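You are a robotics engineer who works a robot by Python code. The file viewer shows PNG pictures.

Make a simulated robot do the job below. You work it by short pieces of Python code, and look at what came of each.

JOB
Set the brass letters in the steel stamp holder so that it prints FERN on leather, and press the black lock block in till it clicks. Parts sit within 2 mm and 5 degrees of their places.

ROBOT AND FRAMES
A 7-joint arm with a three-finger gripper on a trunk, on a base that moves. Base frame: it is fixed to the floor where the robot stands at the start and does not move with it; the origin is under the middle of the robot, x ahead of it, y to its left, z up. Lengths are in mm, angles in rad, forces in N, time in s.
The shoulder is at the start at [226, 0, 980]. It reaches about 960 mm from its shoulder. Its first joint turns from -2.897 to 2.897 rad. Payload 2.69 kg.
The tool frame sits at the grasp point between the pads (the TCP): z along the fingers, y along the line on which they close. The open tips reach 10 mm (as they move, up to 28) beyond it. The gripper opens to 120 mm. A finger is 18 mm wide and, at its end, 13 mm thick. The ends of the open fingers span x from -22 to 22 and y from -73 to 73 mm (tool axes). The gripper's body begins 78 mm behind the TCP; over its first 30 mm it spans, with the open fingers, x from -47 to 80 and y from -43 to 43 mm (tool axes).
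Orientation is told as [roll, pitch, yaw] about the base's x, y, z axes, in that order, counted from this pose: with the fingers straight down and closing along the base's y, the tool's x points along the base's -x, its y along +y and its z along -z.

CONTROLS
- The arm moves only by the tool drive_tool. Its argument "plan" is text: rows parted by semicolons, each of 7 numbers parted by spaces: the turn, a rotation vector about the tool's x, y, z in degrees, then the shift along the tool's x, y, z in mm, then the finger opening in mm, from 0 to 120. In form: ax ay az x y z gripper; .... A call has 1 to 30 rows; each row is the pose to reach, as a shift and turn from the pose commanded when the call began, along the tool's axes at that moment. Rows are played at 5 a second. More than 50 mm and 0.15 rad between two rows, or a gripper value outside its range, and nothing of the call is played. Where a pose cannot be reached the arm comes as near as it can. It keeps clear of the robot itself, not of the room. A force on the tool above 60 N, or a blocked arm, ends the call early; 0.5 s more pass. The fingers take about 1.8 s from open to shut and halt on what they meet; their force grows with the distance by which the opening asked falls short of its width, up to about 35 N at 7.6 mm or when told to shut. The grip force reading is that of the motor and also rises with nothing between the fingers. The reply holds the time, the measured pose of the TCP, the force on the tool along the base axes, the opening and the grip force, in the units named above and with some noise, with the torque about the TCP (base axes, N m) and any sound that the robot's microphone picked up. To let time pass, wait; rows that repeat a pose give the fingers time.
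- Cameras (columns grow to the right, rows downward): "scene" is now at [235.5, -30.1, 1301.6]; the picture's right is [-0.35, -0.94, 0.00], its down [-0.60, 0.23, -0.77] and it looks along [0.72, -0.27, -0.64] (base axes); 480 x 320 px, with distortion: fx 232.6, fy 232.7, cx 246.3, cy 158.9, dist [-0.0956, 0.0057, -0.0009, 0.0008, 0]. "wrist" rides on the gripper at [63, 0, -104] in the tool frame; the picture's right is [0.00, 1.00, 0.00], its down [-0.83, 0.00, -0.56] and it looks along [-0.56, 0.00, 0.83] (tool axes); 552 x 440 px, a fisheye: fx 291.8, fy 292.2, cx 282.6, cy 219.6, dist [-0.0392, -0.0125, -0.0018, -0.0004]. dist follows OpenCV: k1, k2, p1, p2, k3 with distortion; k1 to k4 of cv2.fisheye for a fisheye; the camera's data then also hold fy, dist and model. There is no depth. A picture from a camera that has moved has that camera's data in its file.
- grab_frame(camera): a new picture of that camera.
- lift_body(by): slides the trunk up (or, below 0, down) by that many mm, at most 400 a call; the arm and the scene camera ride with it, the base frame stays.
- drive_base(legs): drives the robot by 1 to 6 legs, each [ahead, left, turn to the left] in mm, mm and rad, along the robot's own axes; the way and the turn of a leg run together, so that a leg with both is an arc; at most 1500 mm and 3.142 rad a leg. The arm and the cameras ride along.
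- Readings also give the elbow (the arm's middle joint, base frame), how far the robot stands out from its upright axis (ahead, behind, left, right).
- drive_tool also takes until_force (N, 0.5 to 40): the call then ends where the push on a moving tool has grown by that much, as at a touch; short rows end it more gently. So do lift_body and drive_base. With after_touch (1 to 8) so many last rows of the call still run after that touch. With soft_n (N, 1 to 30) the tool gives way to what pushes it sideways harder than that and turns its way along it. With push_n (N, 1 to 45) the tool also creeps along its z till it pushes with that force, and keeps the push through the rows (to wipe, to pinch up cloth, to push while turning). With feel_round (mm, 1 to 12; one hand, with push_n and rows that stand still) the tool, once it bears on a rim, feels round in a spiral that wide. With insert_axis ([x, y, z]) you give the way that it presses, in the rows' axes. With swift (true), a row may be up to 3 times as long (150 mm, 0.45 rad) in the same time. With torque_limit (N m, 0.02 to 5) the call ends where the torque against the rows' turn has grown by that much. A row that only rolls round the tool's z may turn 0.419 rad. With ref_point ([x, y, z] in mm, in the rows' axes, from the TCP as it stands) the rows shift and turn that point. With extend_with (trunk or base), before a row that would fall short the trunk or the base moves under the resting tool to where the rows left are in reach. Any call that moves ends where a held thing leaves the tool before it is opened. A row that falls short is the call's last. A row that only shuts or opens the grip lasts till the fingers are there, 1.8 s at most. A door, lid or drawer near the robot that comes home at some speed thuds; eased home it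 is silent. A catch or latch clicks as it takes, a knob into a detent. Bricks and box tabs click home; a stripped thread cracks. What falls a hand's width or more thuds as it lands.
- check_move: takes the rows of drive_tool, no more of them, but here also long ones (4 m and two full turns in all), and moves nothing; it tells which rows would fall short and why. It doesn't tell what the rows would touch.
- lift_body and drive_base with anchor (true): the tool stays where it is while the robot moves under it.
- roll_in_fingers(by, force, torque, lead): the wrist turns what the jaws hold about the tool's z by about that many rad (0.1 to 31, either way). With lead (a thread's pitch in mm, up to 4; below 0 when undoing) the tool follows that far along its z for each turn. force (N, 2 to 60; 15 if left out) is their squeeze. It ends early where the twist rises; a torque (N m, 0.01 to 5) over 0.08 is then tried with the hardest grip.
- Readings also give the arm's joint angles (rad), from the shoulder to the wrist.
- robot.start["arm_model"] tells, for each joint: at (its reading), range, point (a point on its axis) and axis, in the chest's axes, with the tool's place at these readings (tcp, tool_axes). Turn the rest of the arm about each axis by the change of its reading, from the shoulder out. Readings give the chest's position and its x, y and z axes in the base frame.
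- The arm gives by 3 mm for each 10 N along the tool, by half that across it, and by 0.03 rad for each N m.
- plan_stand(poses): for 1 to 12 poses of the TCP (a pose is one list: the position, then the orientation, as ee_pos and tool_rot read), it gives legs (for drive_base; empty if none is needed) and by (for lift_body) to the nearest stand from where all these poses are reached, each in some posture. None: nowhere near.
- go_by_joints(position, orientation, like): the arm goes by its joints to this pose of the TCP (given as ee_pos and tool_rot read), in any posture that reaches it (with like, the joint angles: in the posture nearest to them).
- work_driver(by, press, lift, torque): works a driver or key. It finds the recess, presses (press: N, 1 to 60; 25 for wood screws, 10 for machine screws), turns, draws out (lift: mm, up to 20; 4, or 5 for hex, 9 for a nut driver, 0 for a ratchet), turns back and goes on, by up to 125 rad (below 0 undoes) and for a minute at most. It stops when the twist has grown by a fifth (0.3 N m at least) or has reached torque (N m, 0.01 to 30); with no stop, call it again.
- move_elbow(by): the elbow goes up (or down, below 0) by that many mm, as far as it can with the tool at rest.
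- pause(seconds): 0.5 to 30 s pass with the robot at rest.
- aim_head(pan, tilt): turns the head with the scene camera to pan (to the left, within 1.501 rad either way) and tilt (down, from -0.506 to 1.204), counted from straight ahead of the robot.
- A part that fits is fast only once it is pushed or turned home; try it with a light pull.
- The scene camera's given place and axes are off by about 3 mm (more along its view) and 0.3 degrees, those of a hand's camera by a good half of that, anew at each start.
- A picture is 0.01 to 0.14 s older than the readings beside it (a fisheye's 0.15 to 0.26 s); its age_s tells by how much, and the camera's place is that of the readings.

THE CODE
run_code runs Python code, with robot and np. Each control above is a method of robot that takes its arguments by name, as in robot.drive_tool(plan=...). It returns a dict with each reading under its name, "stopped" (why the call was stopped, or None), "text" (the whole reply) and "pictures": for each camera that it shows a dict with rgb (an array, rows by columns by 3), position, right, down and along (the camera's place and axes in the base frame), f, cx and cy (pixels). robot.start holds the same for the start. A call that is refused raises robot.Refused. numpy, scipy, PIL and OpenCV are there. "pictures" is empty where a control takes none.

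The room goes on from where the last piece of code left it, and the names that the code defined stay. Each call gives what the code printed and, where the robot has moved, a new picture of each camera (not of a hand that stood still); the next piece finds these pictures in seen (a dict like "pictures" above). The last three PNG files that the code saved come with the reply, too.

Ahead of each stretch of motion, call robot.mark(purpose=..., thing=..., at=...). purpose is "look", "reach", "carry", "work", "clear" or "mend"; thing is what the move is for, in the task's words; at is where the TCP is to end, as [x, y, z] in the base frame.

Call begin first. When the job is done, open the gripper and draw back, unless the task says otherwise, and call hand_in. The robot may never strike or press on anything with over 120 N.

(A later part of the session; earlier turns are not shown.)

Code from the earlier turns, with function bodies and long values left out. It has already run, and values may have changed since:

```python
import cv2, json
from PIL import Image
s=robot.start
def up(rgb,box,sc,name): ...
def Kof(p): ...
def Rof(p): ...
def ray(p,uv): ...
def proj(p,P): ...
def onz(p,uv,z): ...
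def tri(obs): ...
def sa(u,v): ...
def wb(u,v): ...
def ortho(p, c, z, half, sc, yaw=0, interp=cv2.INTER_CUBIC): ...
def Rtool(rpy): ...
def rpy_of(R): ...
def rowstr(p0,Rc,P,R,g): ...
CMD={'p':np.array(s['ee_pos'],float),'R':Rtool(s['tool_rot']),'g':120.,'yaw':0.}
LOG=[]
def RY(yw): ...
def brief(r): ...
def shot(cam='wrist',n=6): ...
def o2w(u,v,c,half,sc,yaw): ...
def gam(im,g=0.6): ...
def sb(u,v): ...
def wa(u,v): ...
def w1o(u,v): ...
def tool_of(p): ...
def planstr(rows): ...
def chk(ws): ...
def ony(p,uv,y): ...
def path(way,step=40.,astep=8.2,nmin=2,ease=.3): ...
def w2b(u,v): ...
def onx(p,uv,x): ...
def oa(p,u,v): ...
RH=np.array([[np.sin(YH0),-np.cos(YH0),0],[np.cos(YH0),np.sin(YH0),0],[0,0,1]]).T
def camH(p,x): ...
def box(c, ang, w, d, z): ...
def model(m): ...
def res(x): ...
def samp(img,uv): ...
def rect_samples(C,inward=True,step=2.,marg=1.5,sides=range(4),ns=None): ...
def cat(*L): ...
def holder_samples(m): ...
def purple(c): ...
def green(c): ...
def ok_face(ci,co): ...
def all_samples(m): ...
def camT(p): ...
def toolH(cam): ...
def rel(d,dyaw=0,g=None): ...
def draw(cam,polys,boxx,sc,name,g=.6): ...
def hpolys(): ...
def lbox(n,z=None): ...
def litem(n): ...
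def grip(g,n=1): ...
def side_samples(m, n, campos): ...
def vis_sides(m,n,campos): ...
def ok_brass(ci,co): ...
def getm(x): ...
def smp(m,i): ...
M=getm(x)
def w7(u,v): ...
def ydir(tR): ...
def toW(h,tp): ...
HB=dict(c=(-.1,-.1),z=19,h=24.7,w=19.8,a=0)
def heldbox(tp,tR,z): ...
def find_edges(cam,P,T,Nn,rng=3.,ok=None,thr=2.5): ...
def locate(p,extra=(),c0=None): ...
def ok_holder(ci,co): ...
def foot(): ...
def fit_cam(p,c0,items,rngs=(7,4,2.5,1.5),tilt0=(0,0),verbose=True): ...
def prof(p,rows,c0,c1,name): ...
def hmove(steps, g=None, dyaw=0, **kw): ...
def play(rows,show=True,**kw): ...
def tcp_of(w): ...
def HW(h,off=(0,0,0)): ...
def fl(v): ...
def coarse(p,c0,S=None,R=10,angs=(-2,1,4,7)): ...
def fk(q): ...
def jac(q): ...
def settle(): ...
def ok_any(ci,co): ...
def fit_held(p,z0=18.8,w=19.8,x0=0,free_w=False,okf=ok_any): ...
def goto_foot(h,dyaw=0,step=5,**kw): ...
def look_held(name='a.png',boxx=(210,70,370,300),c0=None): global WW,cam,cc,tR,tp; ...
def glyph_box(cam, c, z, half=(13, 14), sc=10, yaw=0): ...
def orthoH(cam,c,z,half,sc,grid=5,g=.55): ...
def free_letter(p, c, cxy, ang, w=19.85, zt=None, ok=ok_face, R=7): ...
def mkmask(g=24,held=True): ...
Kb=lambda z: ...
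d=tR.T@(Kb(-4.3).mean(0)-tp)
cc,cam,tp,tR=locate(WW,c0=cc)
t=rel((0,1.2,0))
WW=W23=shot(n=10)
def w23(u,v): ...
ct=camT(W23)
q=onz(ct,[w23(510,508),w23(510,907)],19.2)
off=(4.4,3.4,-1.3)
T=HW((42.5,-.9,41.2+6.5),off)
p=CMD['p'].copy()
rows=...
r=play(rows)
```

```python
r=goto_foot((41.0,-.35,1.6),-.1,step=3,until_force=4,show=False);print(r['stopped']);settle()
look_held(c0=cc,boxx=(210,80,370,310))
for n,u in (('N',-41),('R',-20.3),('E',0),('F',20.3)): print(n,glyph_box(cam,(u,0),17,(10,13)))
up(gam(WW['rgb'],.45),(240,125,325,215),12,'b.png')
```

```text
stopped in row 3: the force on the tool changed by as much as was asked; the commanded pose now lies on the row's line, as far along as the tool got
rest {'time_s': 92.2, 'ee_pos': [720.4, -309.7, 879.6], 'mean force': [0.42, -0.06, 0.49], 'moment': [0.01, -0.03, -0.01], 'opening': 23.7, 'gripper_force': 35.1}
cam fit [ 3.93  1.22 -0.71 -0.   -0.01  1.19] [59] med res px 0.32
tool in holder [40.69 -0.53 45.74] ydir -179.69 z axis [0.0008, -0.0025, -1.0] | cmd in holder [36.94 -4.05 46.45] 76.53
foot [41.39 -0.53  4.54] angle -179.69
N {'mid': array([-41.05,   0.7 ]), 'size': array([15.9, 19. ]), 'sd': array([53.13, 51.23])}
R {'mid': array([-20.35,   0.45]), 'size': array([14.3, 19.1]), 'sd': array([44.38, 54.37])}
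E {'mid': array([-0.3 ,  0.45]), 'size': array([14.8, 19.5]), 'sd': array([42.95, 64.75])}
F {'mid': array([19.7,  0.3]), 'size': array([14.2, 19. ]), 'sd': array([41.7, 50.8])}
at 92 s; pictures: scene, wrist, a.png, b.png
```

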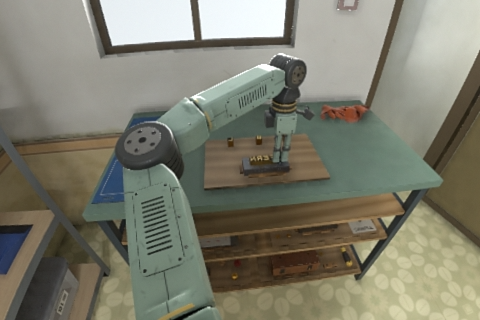

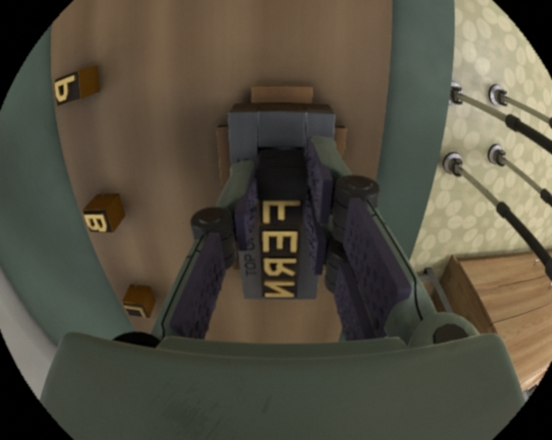

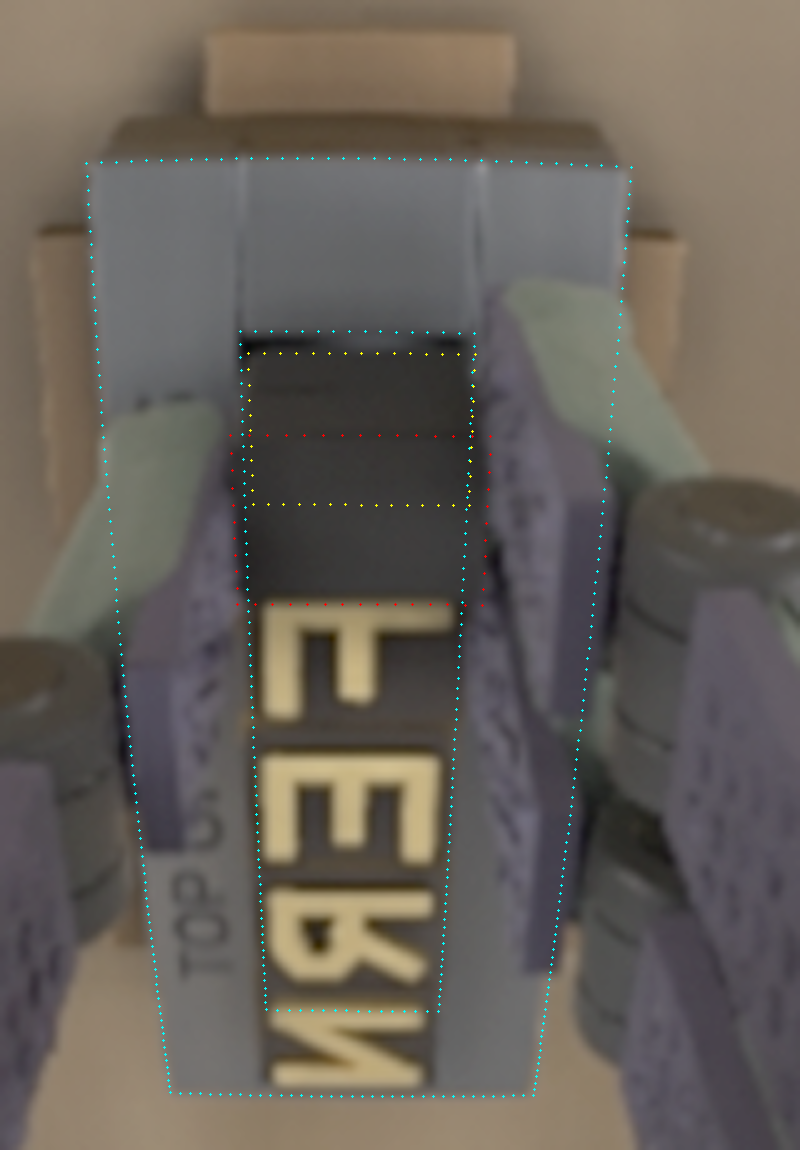

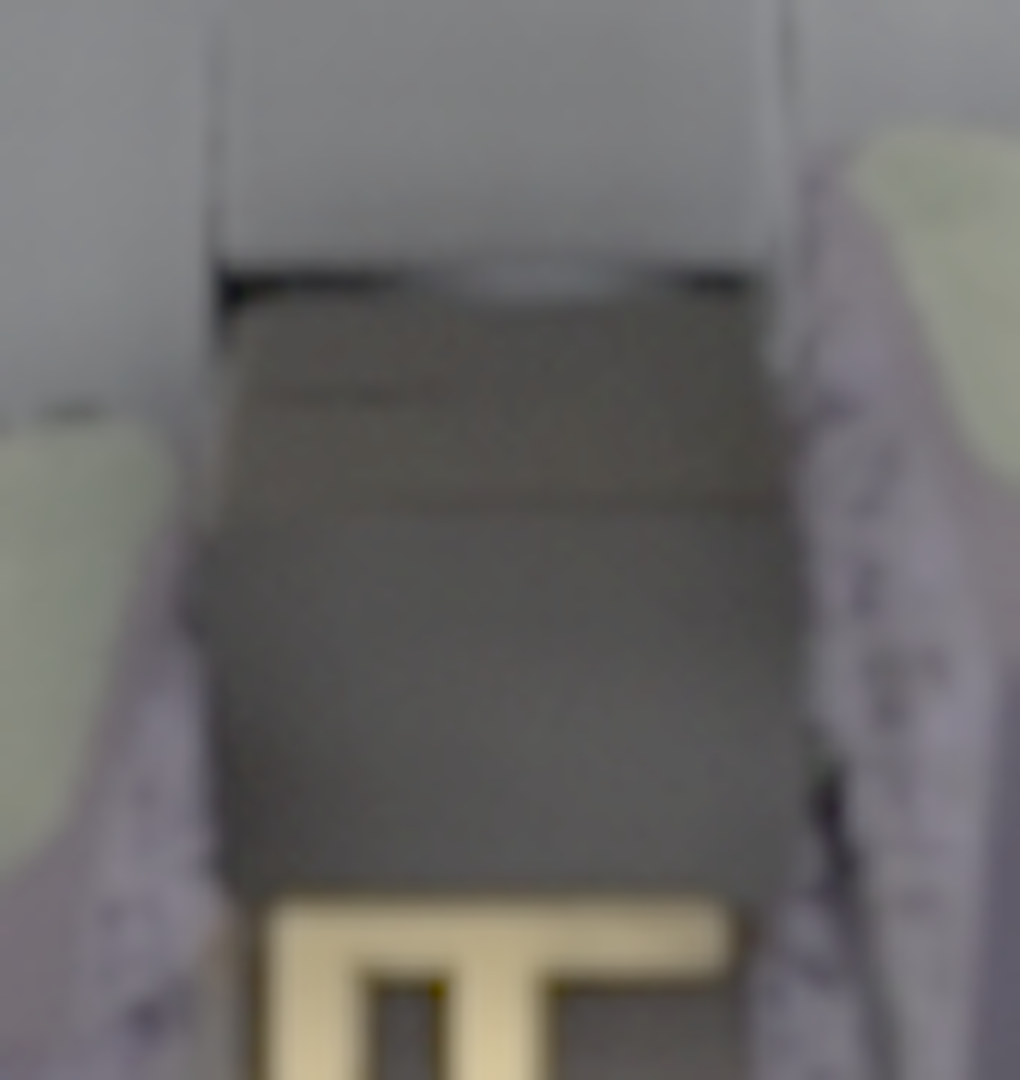

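```python
r=hmove([(.5,-.55,.2),(.6,-.6,-.6),(.6,-.6,-1.8),(.6,-.6,-3.0)],until_force=5,show=False);brief(r);settle()
look_held(c0=cc,boxx=(210,80,370,310))
for n,u in (('E',0),('F',20.3)): print(n,glyph_box(cam,(u,0),17,(10,13)))
up(gam(WW['rgb'],.45),(240,125,325,235),10,'b.png')
```

```text
{'time_s': 93.3, 'ee_pos': [721.1, -310.5, 877.1], 'tool_rot': [0.002, 0.004, 1.337], 'contact_force': [0.8, 1.2, -0.3], 'moment': [-0.01, -0.02, -0.01], 'opening': 23.7, 'gripper_force': 35.4, 'stopped': None}
rest {'time_s': 93.8, 'ee_pos': [721.2, -310.3, 877.1], 'mean force': [0.22, -0.13, 0.07], 'moment': [0.03, -0.01, -0.02], 'opening': 23.7, 'gripper_force': 34.7}
cam fit [ 3.29  1.9  -1.26  0.   -0.04  1.4 ] [65] med res px 0.29
tool in holder [41.46 -0.97 42.79] ydir -179.62 z axis [0.0008, -0.0008, -1.0] | cmd in holder [37.54 -4.65 43.45] 76.53
foot [42.16 -0.9   1.59] angle -179.62
E {'mid': array([-0.4,  0.4]), 'size': array([15. , 19.8]), 'sd': array([43.56, 65.3 ])}
F {'mid': array([20.05,  0.25]), 'size': array([14.9, 19.1]), 'sd': array([42.89, 52.06])}
at 94 s; pictures: scene, wrist, a.png, b.png
```

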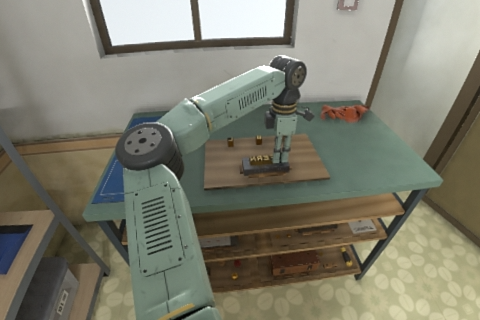

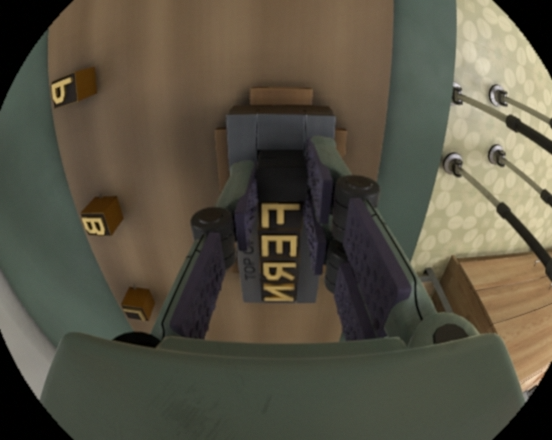

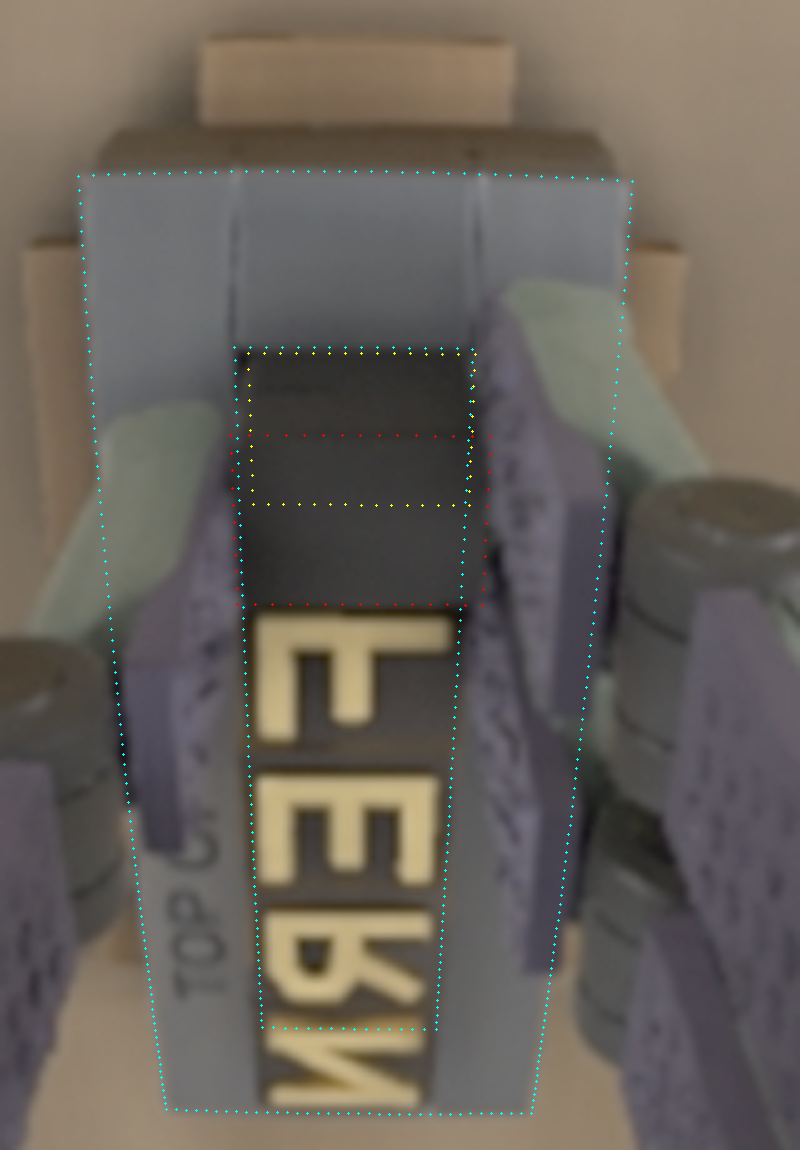

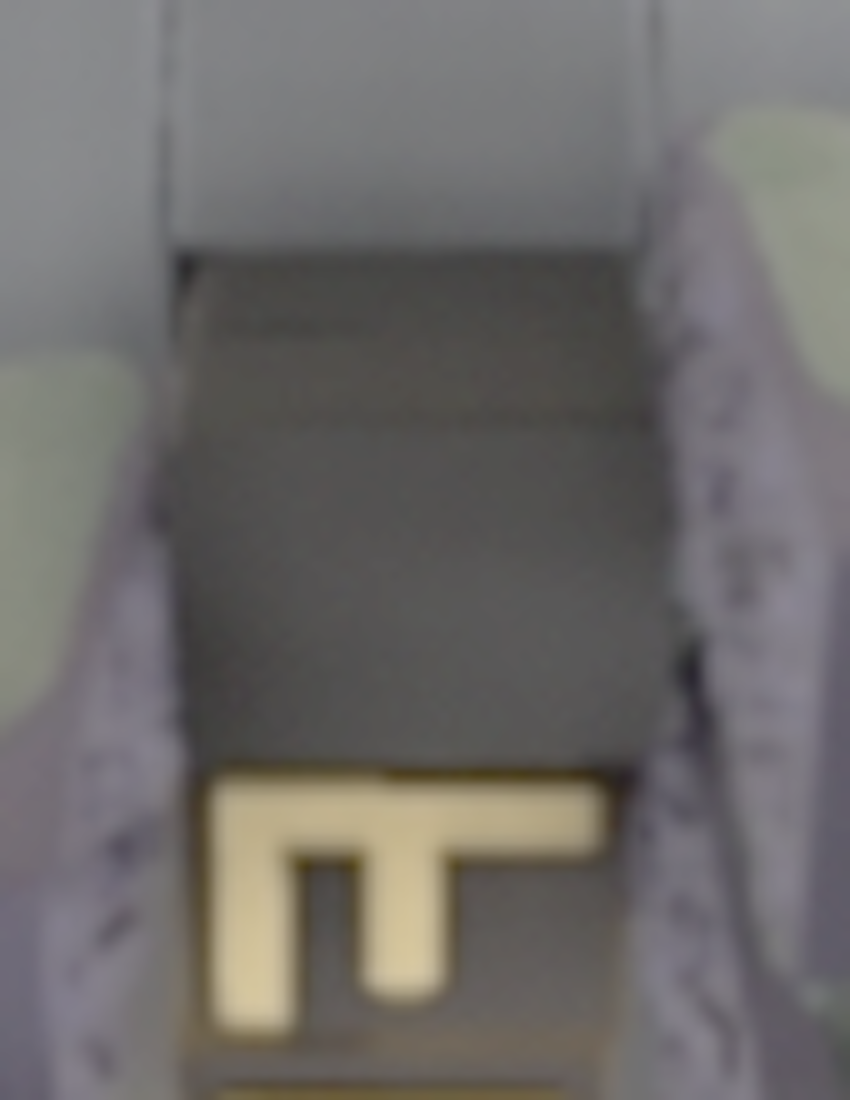

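```python
r=hmove([(-.7,.4,-.1),(-1.25,.7,-.3)],until_force=5,dyaw=-.1,show=False);brief(r);settle()
look_held(c0=cc,boxx=(210,80,370,310));f=foot()
if r['stopped'] is None and abs(f[0]-40.9)<.9 and abs(f[1]+.1)<.7:
    du=(40.9-f[0])*.6;dv=(-.1-f[1])*.6
    robot.mark(purpose='work',thing='black lock block',at=fl(CMD['p']-[0,0,11]))
    r=hmove([(du,dv,z) for z in np.arange(-1,-12.1,-1.1)],until_force=8)
    settle();look_held(c0=cc,boxx=(210,80,370,310))
for n,u in (('E',0),('F',20.3)): print(n,glyph_box(cam,(u,0),17,(10,13)))
up(gam(WW['rgb'],.45),(240,125,325,235),10,'b.png')
```

```text
{'time_s': 94.4, 'ee_pos': [719.3, -309.6, 876.9], 'tool_rot': [0.0, 0.004, 1.337], 'contact_force': [-0.3, -0.9, -1.0], 'moment': [-0.03, -0.01, 0.0], 'opening': 23.7, 'gripper_force': 35.3, 'stopped': None}
rest {'time_s': 94.9, 'ee_pos': [719.3, -309.5, 876.9], 'mean force': [-0.13, -0.93, 0.21], 'moment': [0.0, -0.01, -0.04], 'opening': 23.7, 'gripper_force': 35.0}
cam fit [ 2.65  2.39 -0.7  -0.   -0.    1.36] [60] med res px 0.21
tool in holder [40.91 -0.86 43.13] ydir -179.64 z axis [0.0027, -0.0004, -1.0] | cmd in holder [36.29 -3.95 43.15] 76.43
foot [41.7  -0.77  1.93] angle -179.64
time_s: 97.0
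ee_pos: [720.2, -309.4, 872.8]
tool_rot: [-0.004, 0.0, 1.333]
contact_force: [-0.3, 0.2, 1.1]
moment: [0.03, -0.04, -0.05]
opening: 23.7
gripper_force: 34.5
joint angles: [-0.154, 1.754, 1.45, 1.396, 1.412, 1.717, 0.543]
elbow: [581.5, 20.8, 1048.1]
stopped in row 8: the force on the tool changed by as much as was asked; the commanded pose now lies on the row's line, as far along as the tool got
rest {'time_s': 97.5, 'ee_pos': [720.4, -309.5, 872.8], 'mean force': [-0.52, 0.42, -0.05], 'moment': [0.1, 0.08, -0.02], 'opening': 23.7, 'gripper_force': 34.2}
cam fit [ 3.22  3.03 -1.53  0.   -0.01  1.19] [58] med res px 0.22
tool in holder [40.71 -0.45 39.11] ydir -179.94 z axis [-0.0006, -0.0019, -1.0] | cmd in holder [35.82 -3.55 40.21] 76.43
foot [41.36 -0.43 -2.09] angle -179.94
E {'mid': array([-0.35,  0.4 ]), 'size': array([14.9, 19.6]), 'sd': array([43.13, 64.31])}
F {'mid': array([19.7 ,  0.65]), 'size': array([15.2, 19.3]), 'sd': array([43.51, 53.21])}
at 97 s; pictures: scene, wrist, a.png, b.png
```

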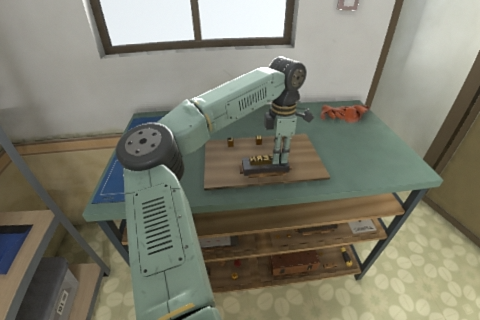

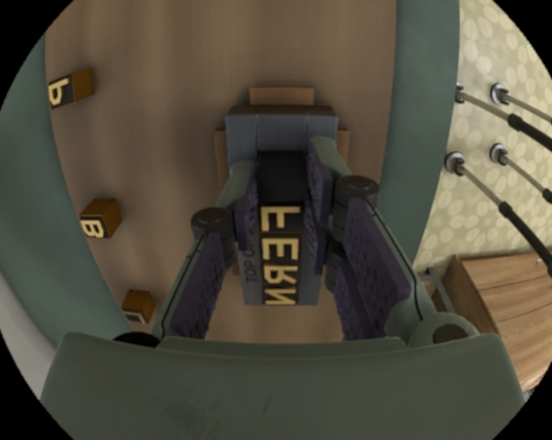

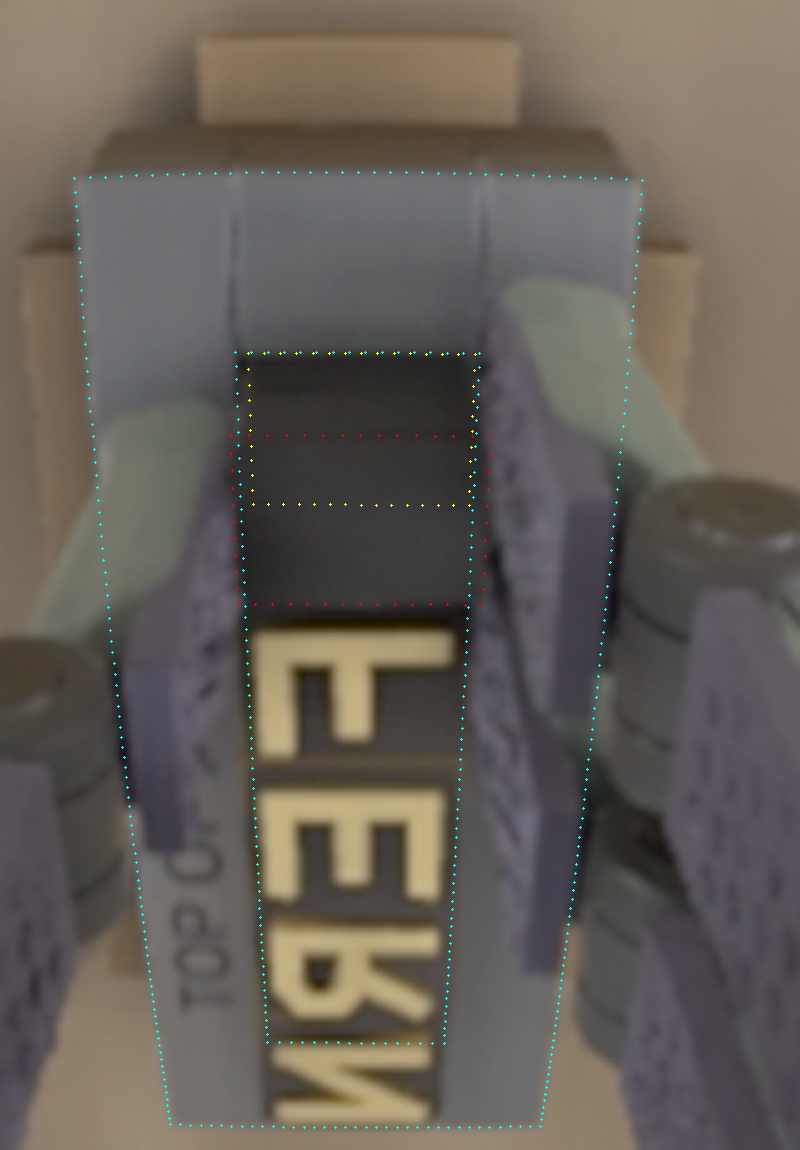

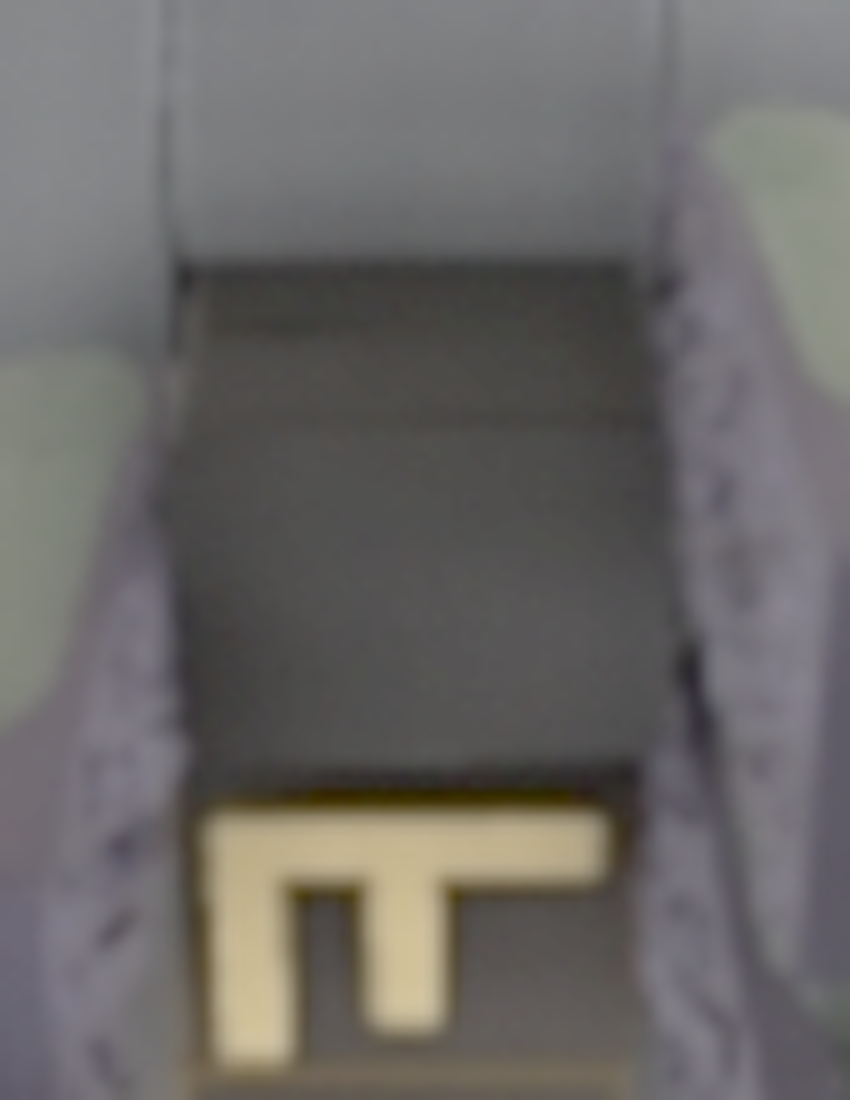

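```python
r=robot.pause(seconds=0.5);print(r['text'])
W26=WW;c26=cc
S26=shot('scene',10)
up(gam(S26['rgb'],.7),(240,130,300,185),18,'a.png')
t=[gam(cv2.resize(p['rgb'][130:280,245:335],None,fx=7,fy=7,interpolation=cv2.INTER_CUBIC),.45) for p in (W23,shot())]
Image.fromarray(np.hstack(t)).save('b.png')
```

```text
time_s: 98.0
ee_pos: [720.5, -309.5, 872.8]
tool_rot: [0.002, 0.0, 1.331]
contact_force: [-2.0, 0.6, 0.7]
mean force: [-2.65, 1.04, 0.34]
moment: [0.08, 0.1, -0.03]
opening: 23.7
gripper_force: 35.2
joint angles: [-0.15, 1.754, 1.452, 1.391, 1.408, 1.721, 0.546]
elbow: [579.9, 18.9, 1052.0]
trunk travel left (down, up): [-557.0, 56.0]
robot x, y, heading: [-1.2, 1.7, -0.001]
stands out: [768.0, 306.0, 306.0, 397.0]
chest position: [124.8, 1.5, 979.5]
chest axes: [[1.0, 0.0, 0.0001], [0.0, 1.0, -0.0001], [-0.0001, 0.0001, 1.0]]
head pan, tilt: [-0.361, 0.698]
at 98 s; pictures: scene, wrist, a.png, b.png
```

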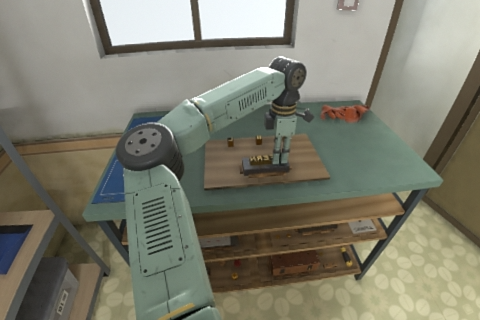

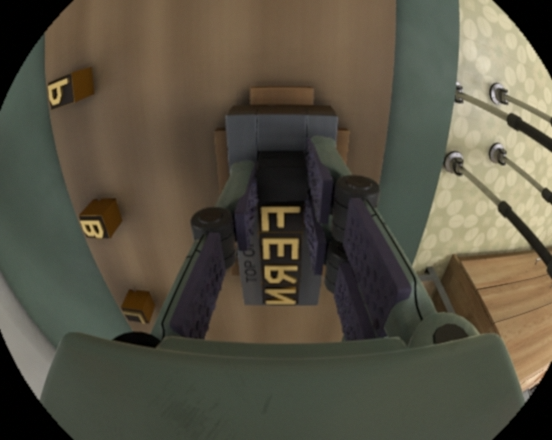

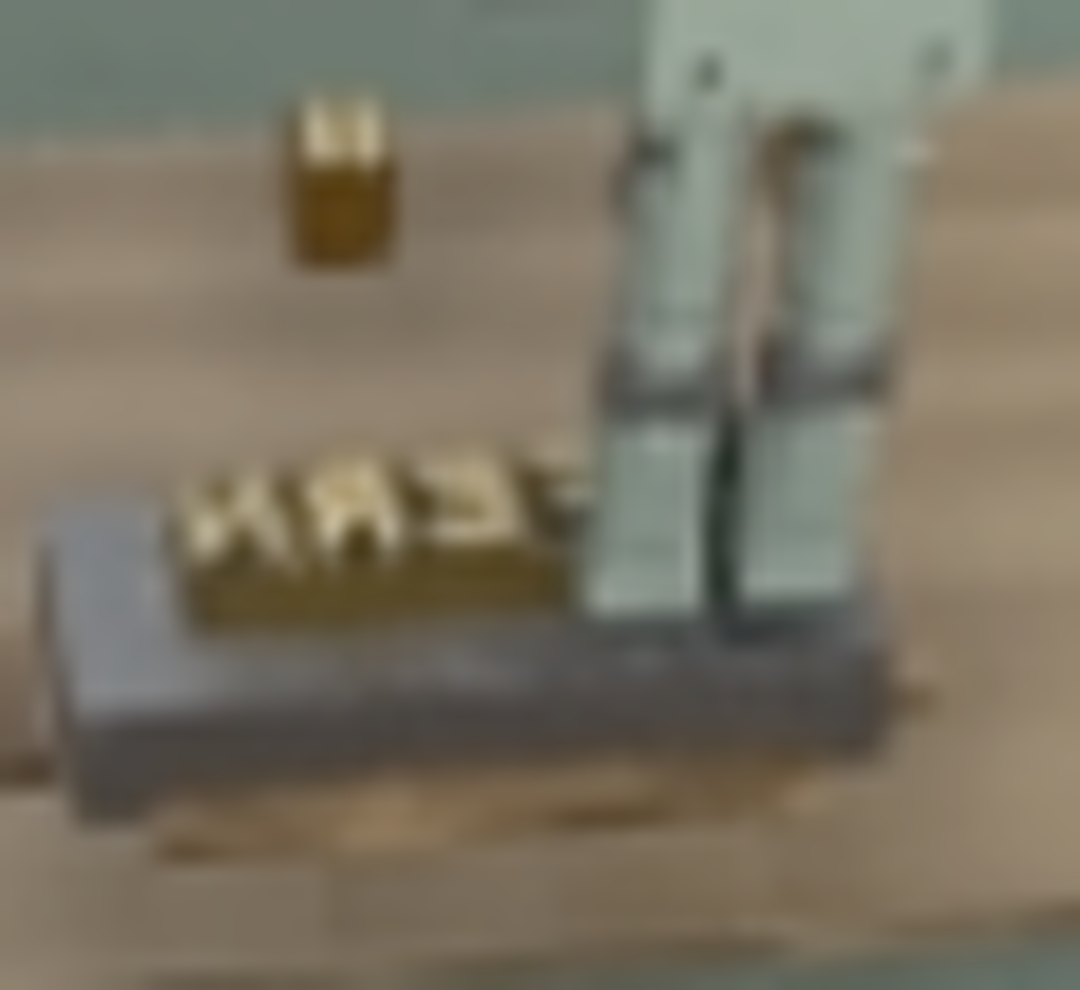

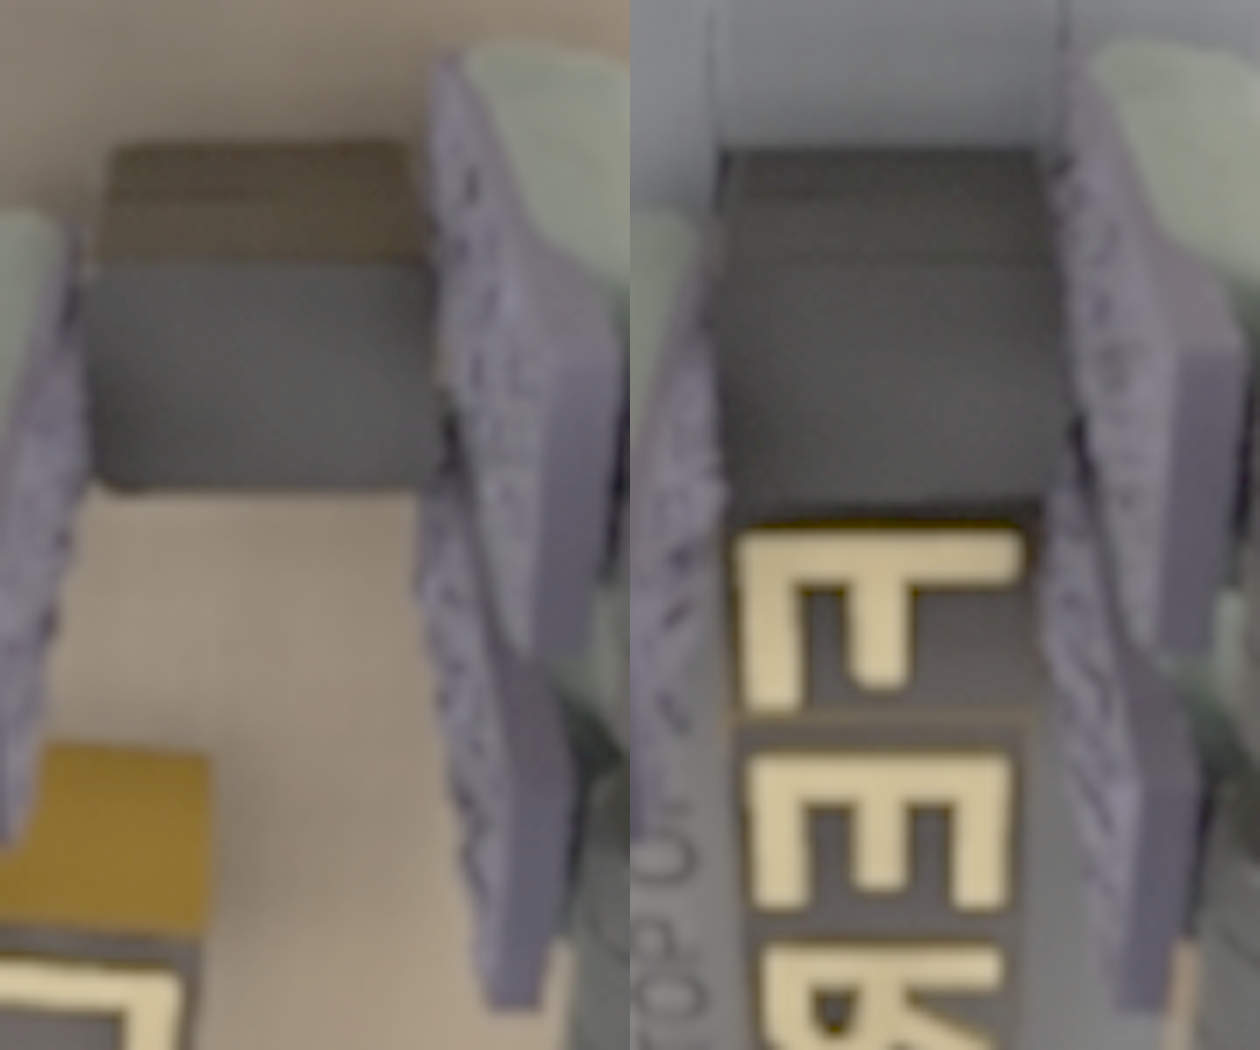

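```python
r=hmove([(0,-.35,z) for z in np.arange(-.8,-16,-1.25)],until_force=25)
r2=settle();print([l for l in r2['text'].split('\n') if 'sound' in l or 'click' in l])
look_held(c0=cc,boxx=(210,80,370,310))
for n,u in (('E',0),('F',20.3)): print(n,glyph_box(cam,(u,0),17,(10,13)))
up(gam(WW['rgb'],.45),(240,125,325,235),10,'b.png')
```

```text
time_s: 100.8
ee_pos: [720.0, -309.3, 866.6]
tool_rot: [-0.012, -0.002, 1.33]
contact_force: [-0.7, -1.1, 17.1]
moment: [0.17, -0.17, -0.09]
opening: 23.8
gripper_force: 35.0
joint angles: [-0.157, 1.745, 1.459, 1.41, 1.424, 1.703, 0.539]
elbow: [580.5, 23.5, 1045.7]
rest {'time_s': 101.3, 'ee_pos': [720.2, -309.2, 866.2], 'mean force': [0.8, -2.21, 16.5], 'moment': [0.14, 0.04, -0.05], 'opening': 23.8, 'gripper_force': 35.3}
[]
cam fit [ 2.43  2.38 -0.19 -0.01 -0.01  0.96] [66] med res px 0.19
tool in holder [40.67 -0.63 32.75] ydir 179.85 z axis [-0.0007, 0.0057, -1.0] | cmd in holder [35.82 -3.9  24.41] 76.43
foot [41.31 -0.3  -8.45] angle 179.85
E {'mid': array([-0.7 ,  0.55]), 'size': array([14.8, 19.7]), 'sd': array([42.96, 65.09])}
F {'mid': array([19.65,  0.73]), 'size': array([14.9 , 19.35]), 'sd': array([42.78, 53.38])}
at 101 s; pictures: scene, wrist, a.png, b.png
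```

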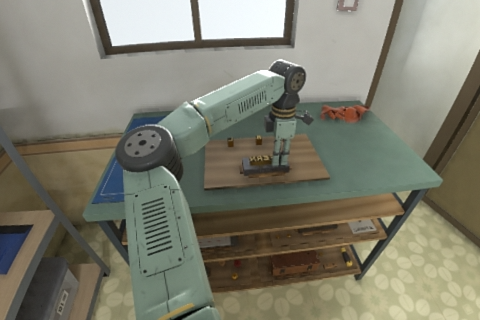

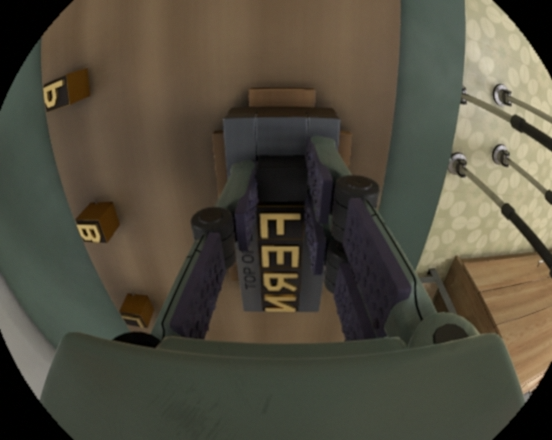

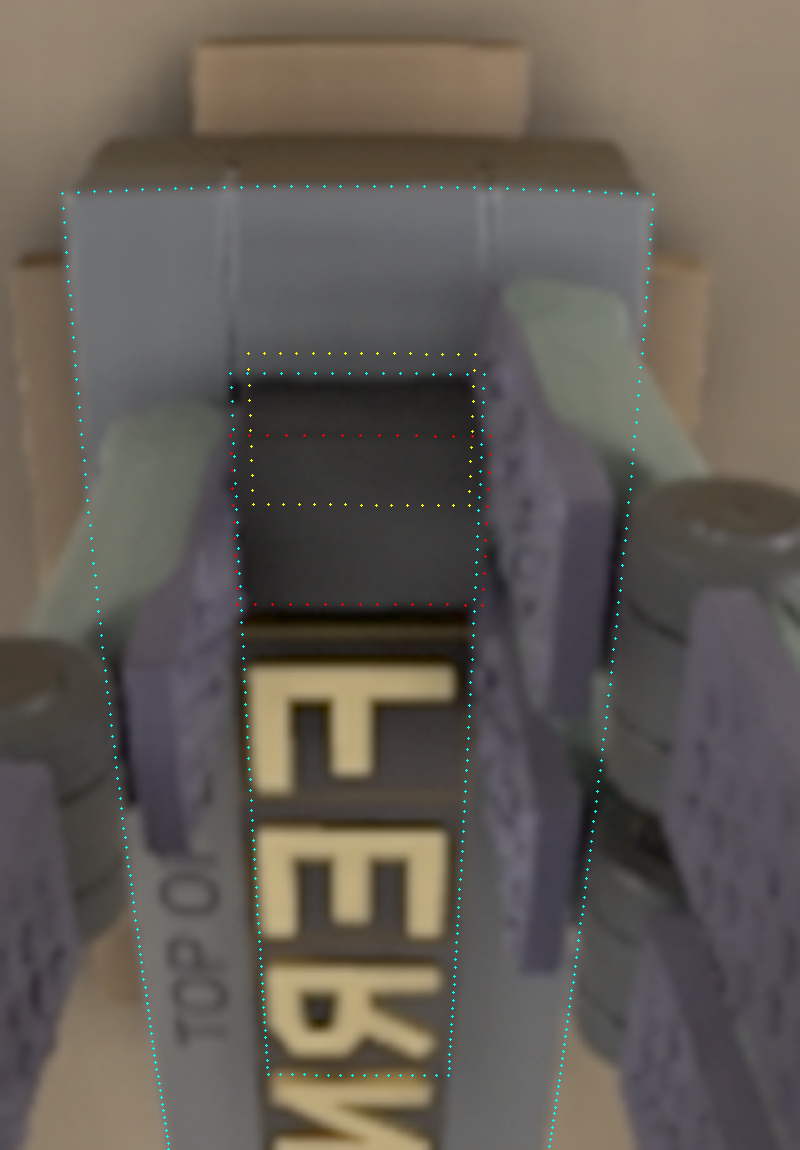

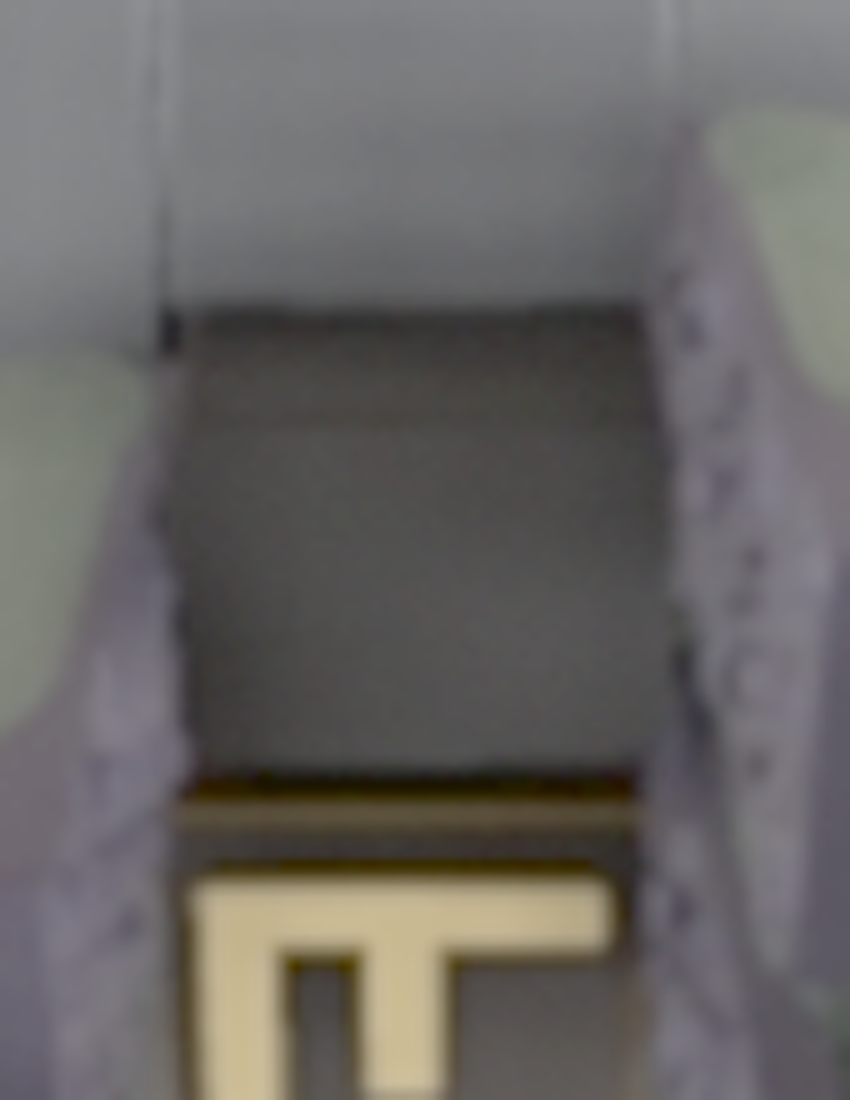

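```python
r=hmove([(0.15,0,z) for z in np.arange(-1,-7.1,-1)],until_force=18)
r2=settle();print([l for l in r2['text'].split('\n') if 'sound' in l or 'click' in l])
look_held(c0=cc,boxx=(210,80,370,310))
for n,u in (('E',0),('F',20.3)): print(n,glyph_box(cam,(u,0),17,(10,13)))
up(gam(WW['rgb'],.45),(240,125,325,235),10,'b.png')
```

```text
time_s: 103.0
ee_pos: [720.2, -309.2, 866.1]
tool_rot: [-0.005, 0.001, 1.331]
contact_force: [2.6, 0.7, 31.0]
moment: [0.25, 0.21, -0.09]
opening: 23.8
gripper_force: 35.3
joint angles: [-0.154, 1.744, 1.461, 1.4, 1.421, 1.705, 0.545]
elbow: [578.3, 22.9, 1044.8]
rest {'time_s': 103.5, 'ee_pos': [720.2, -309.2, 866.1], 'mean force': [3.18, 0.21, 30.82], 'moment': [0.29, 0.21, -0.08], 'opening': 23.8, 'gripper_force': 34.9}
[]
cam fit [ 2.35  2.35 -0.48 -0.01 -0.01  0.79] [63] med res px 0.17
tool in holder [40.6  -0.55 32.4 ] ydir 179.77 z axis [-0.0011, 0.0037, -1.0] | cmd in holder [35.97 -3.9  17.41] 76.43
foot [41.22 -0.3  -8.8 ] angle 179.77
E {'mid': array([-0.6,  0.6]), 'size': array([14.8, 19.8]), 'sd': array([43.1 , 65.04])}
F {'mid': array([19.8 ,  0.75]), 'size': array([15. , 19.3]), 'sd': array([42.63, 53.76])}
at 104 s; pictures: scene, wrist, a.png, b.png
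```

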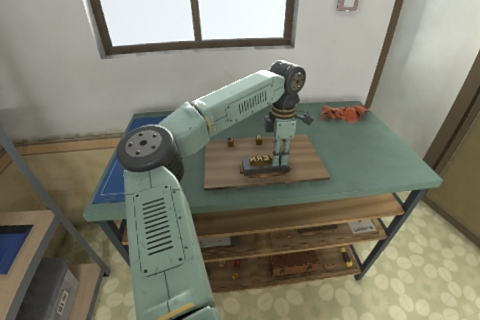

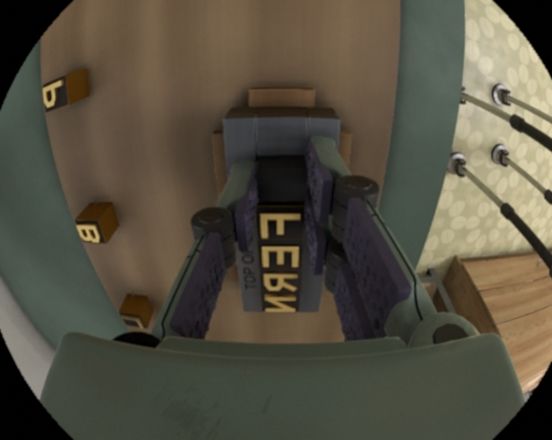

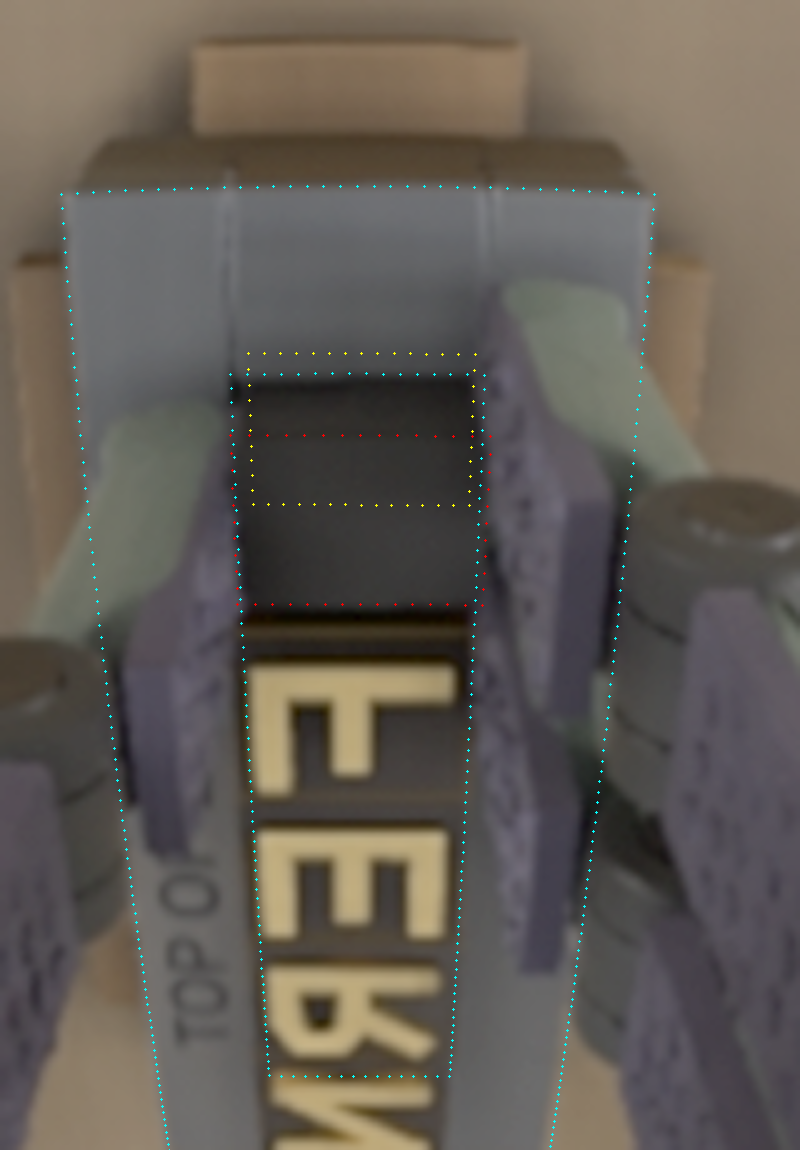

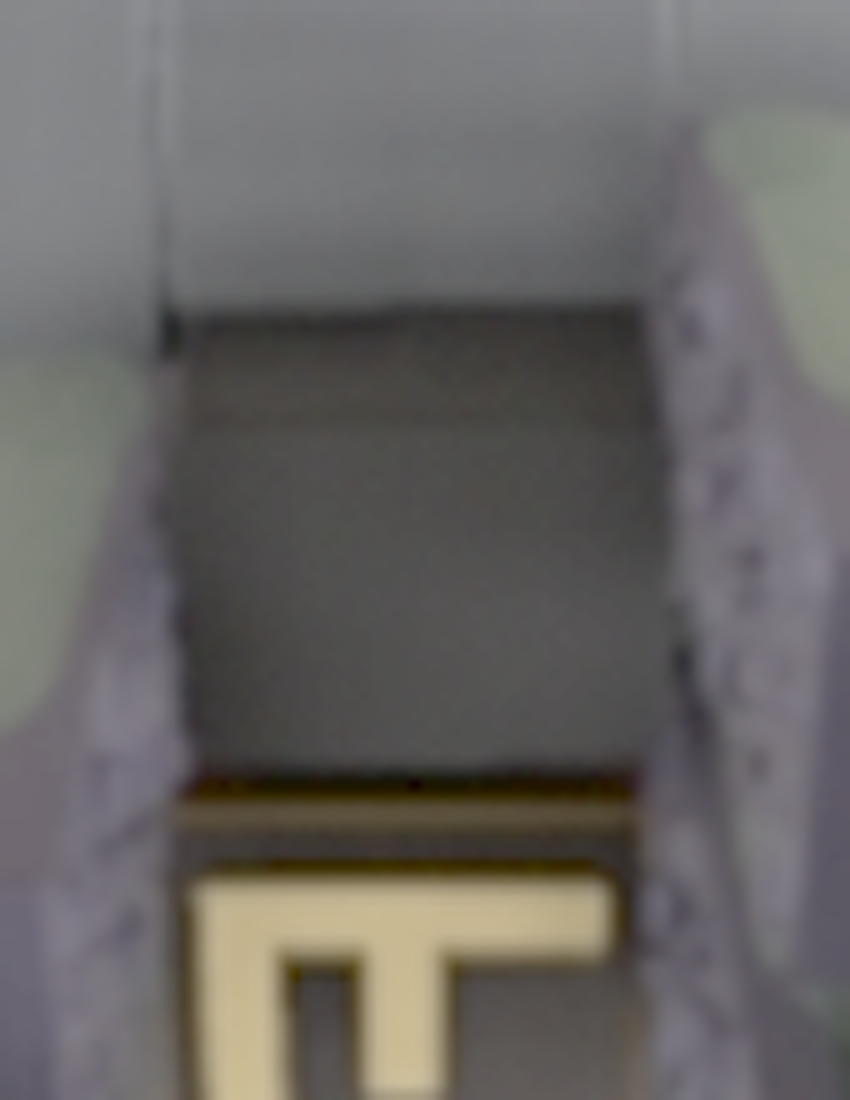

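```python
print(set(k for r_ in LOG for k in r_)-set(s))
robot.mark(purpose='mend',thing='black lock block',at=fl(CMD['p']+RH@np.array([13,.3,15.6])))
r=hmove([(0,0,5),(0,0,11),(0,0,15.3)],show=False);brief(r)
r=hmove([(0,0,.3),(0,0,.3),(4,.1,.3),(9,.2,.3),(13.2,.3,.3)],g=32,show=False);brief(r)
settle()
MASK=mkmask(32,True)
WW=W27=shot();cc,cam,tp,tR=locate(WW,c0=cc)
for n,u in (('N',-41),('R',-20.3),('E',0),('F',20.3)): print(n,glyph_box(cam,(u,0),17,(10,13)))
draw(cam,hpolys()+[(box((41,0),0,17.8,23.7,13.2),(255,0,0))],(210,100,370,330),5,'a.png',.45)
```

```text
{'stopped in row 11', 'stopped in row 4', 'stopped in row 8', 'stopped in row 7', 'stopped in row 3', 'mean force', "joints allow a turn about the tool's z of", 'stopped in row 10'}
{'time_s': 104.5, 'ee_pos': [720.3, -309.2, 866.2], 'tool_rot': [-0.002, -0.001, 1.332], 'contact_force': [0.2, -1.2, 1.3], 'moment': [0.04, 0.02, -0.03], 'opening': 23.8, 'gripper_force': 34.8, 'stopped': None}
{'time_s': 106.0, 'ee_pos': [718.9, -322.6, 866.9], 'tool_rot': [0.0, -0.003, 1.332], 'contact_force': [0.2, 1.3, 1.6], 'moment': [0.01, 0.02, 0.0], 'opening': 31.5, 'gripper_force': 0.4, 'stopped': None}
rest {'time_s': 106.5, 'ee_pos': [718.9, -322.6, 866.9], 'mean force': [-0.24, 0.89, 2.52], 'moment': [0.01, 0.03, 0.01], 'opening': 31.5, 'gripper_force': 0.7}
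cam fit [ 2.34  3.84 -0.82 -0.02  0.05  1.91] [56] med res px 0.39
tool in holder [53.66  0.63 32.95] ydir -179.68 z axis [-0.0012, 0.0002, -1.0] | cmd in holder [49.17 -3.6  33.01] 76.43
N {'mid': array([-42.25,  -0.25]), 'size': array([17.5, 24.5]), 'sd': array([57.47, 57.88])}
R {'mid': array([-20.8,   0.3]), 'size': array([14.4, 19.2]), 'sd': array([44.37, 54.87])}
E {'mid': array([-0.7,  0.5]), 'size': array([14.8, 19.6]), 'sd': array([43.14, 64.79])}
F {'mid': array([19.8,  0.8]), 'size': array([14.8, 19.4]), 'sd': array([42.15, 54.19])}
at 107 s; pictures: scene, wrist, a.png
```

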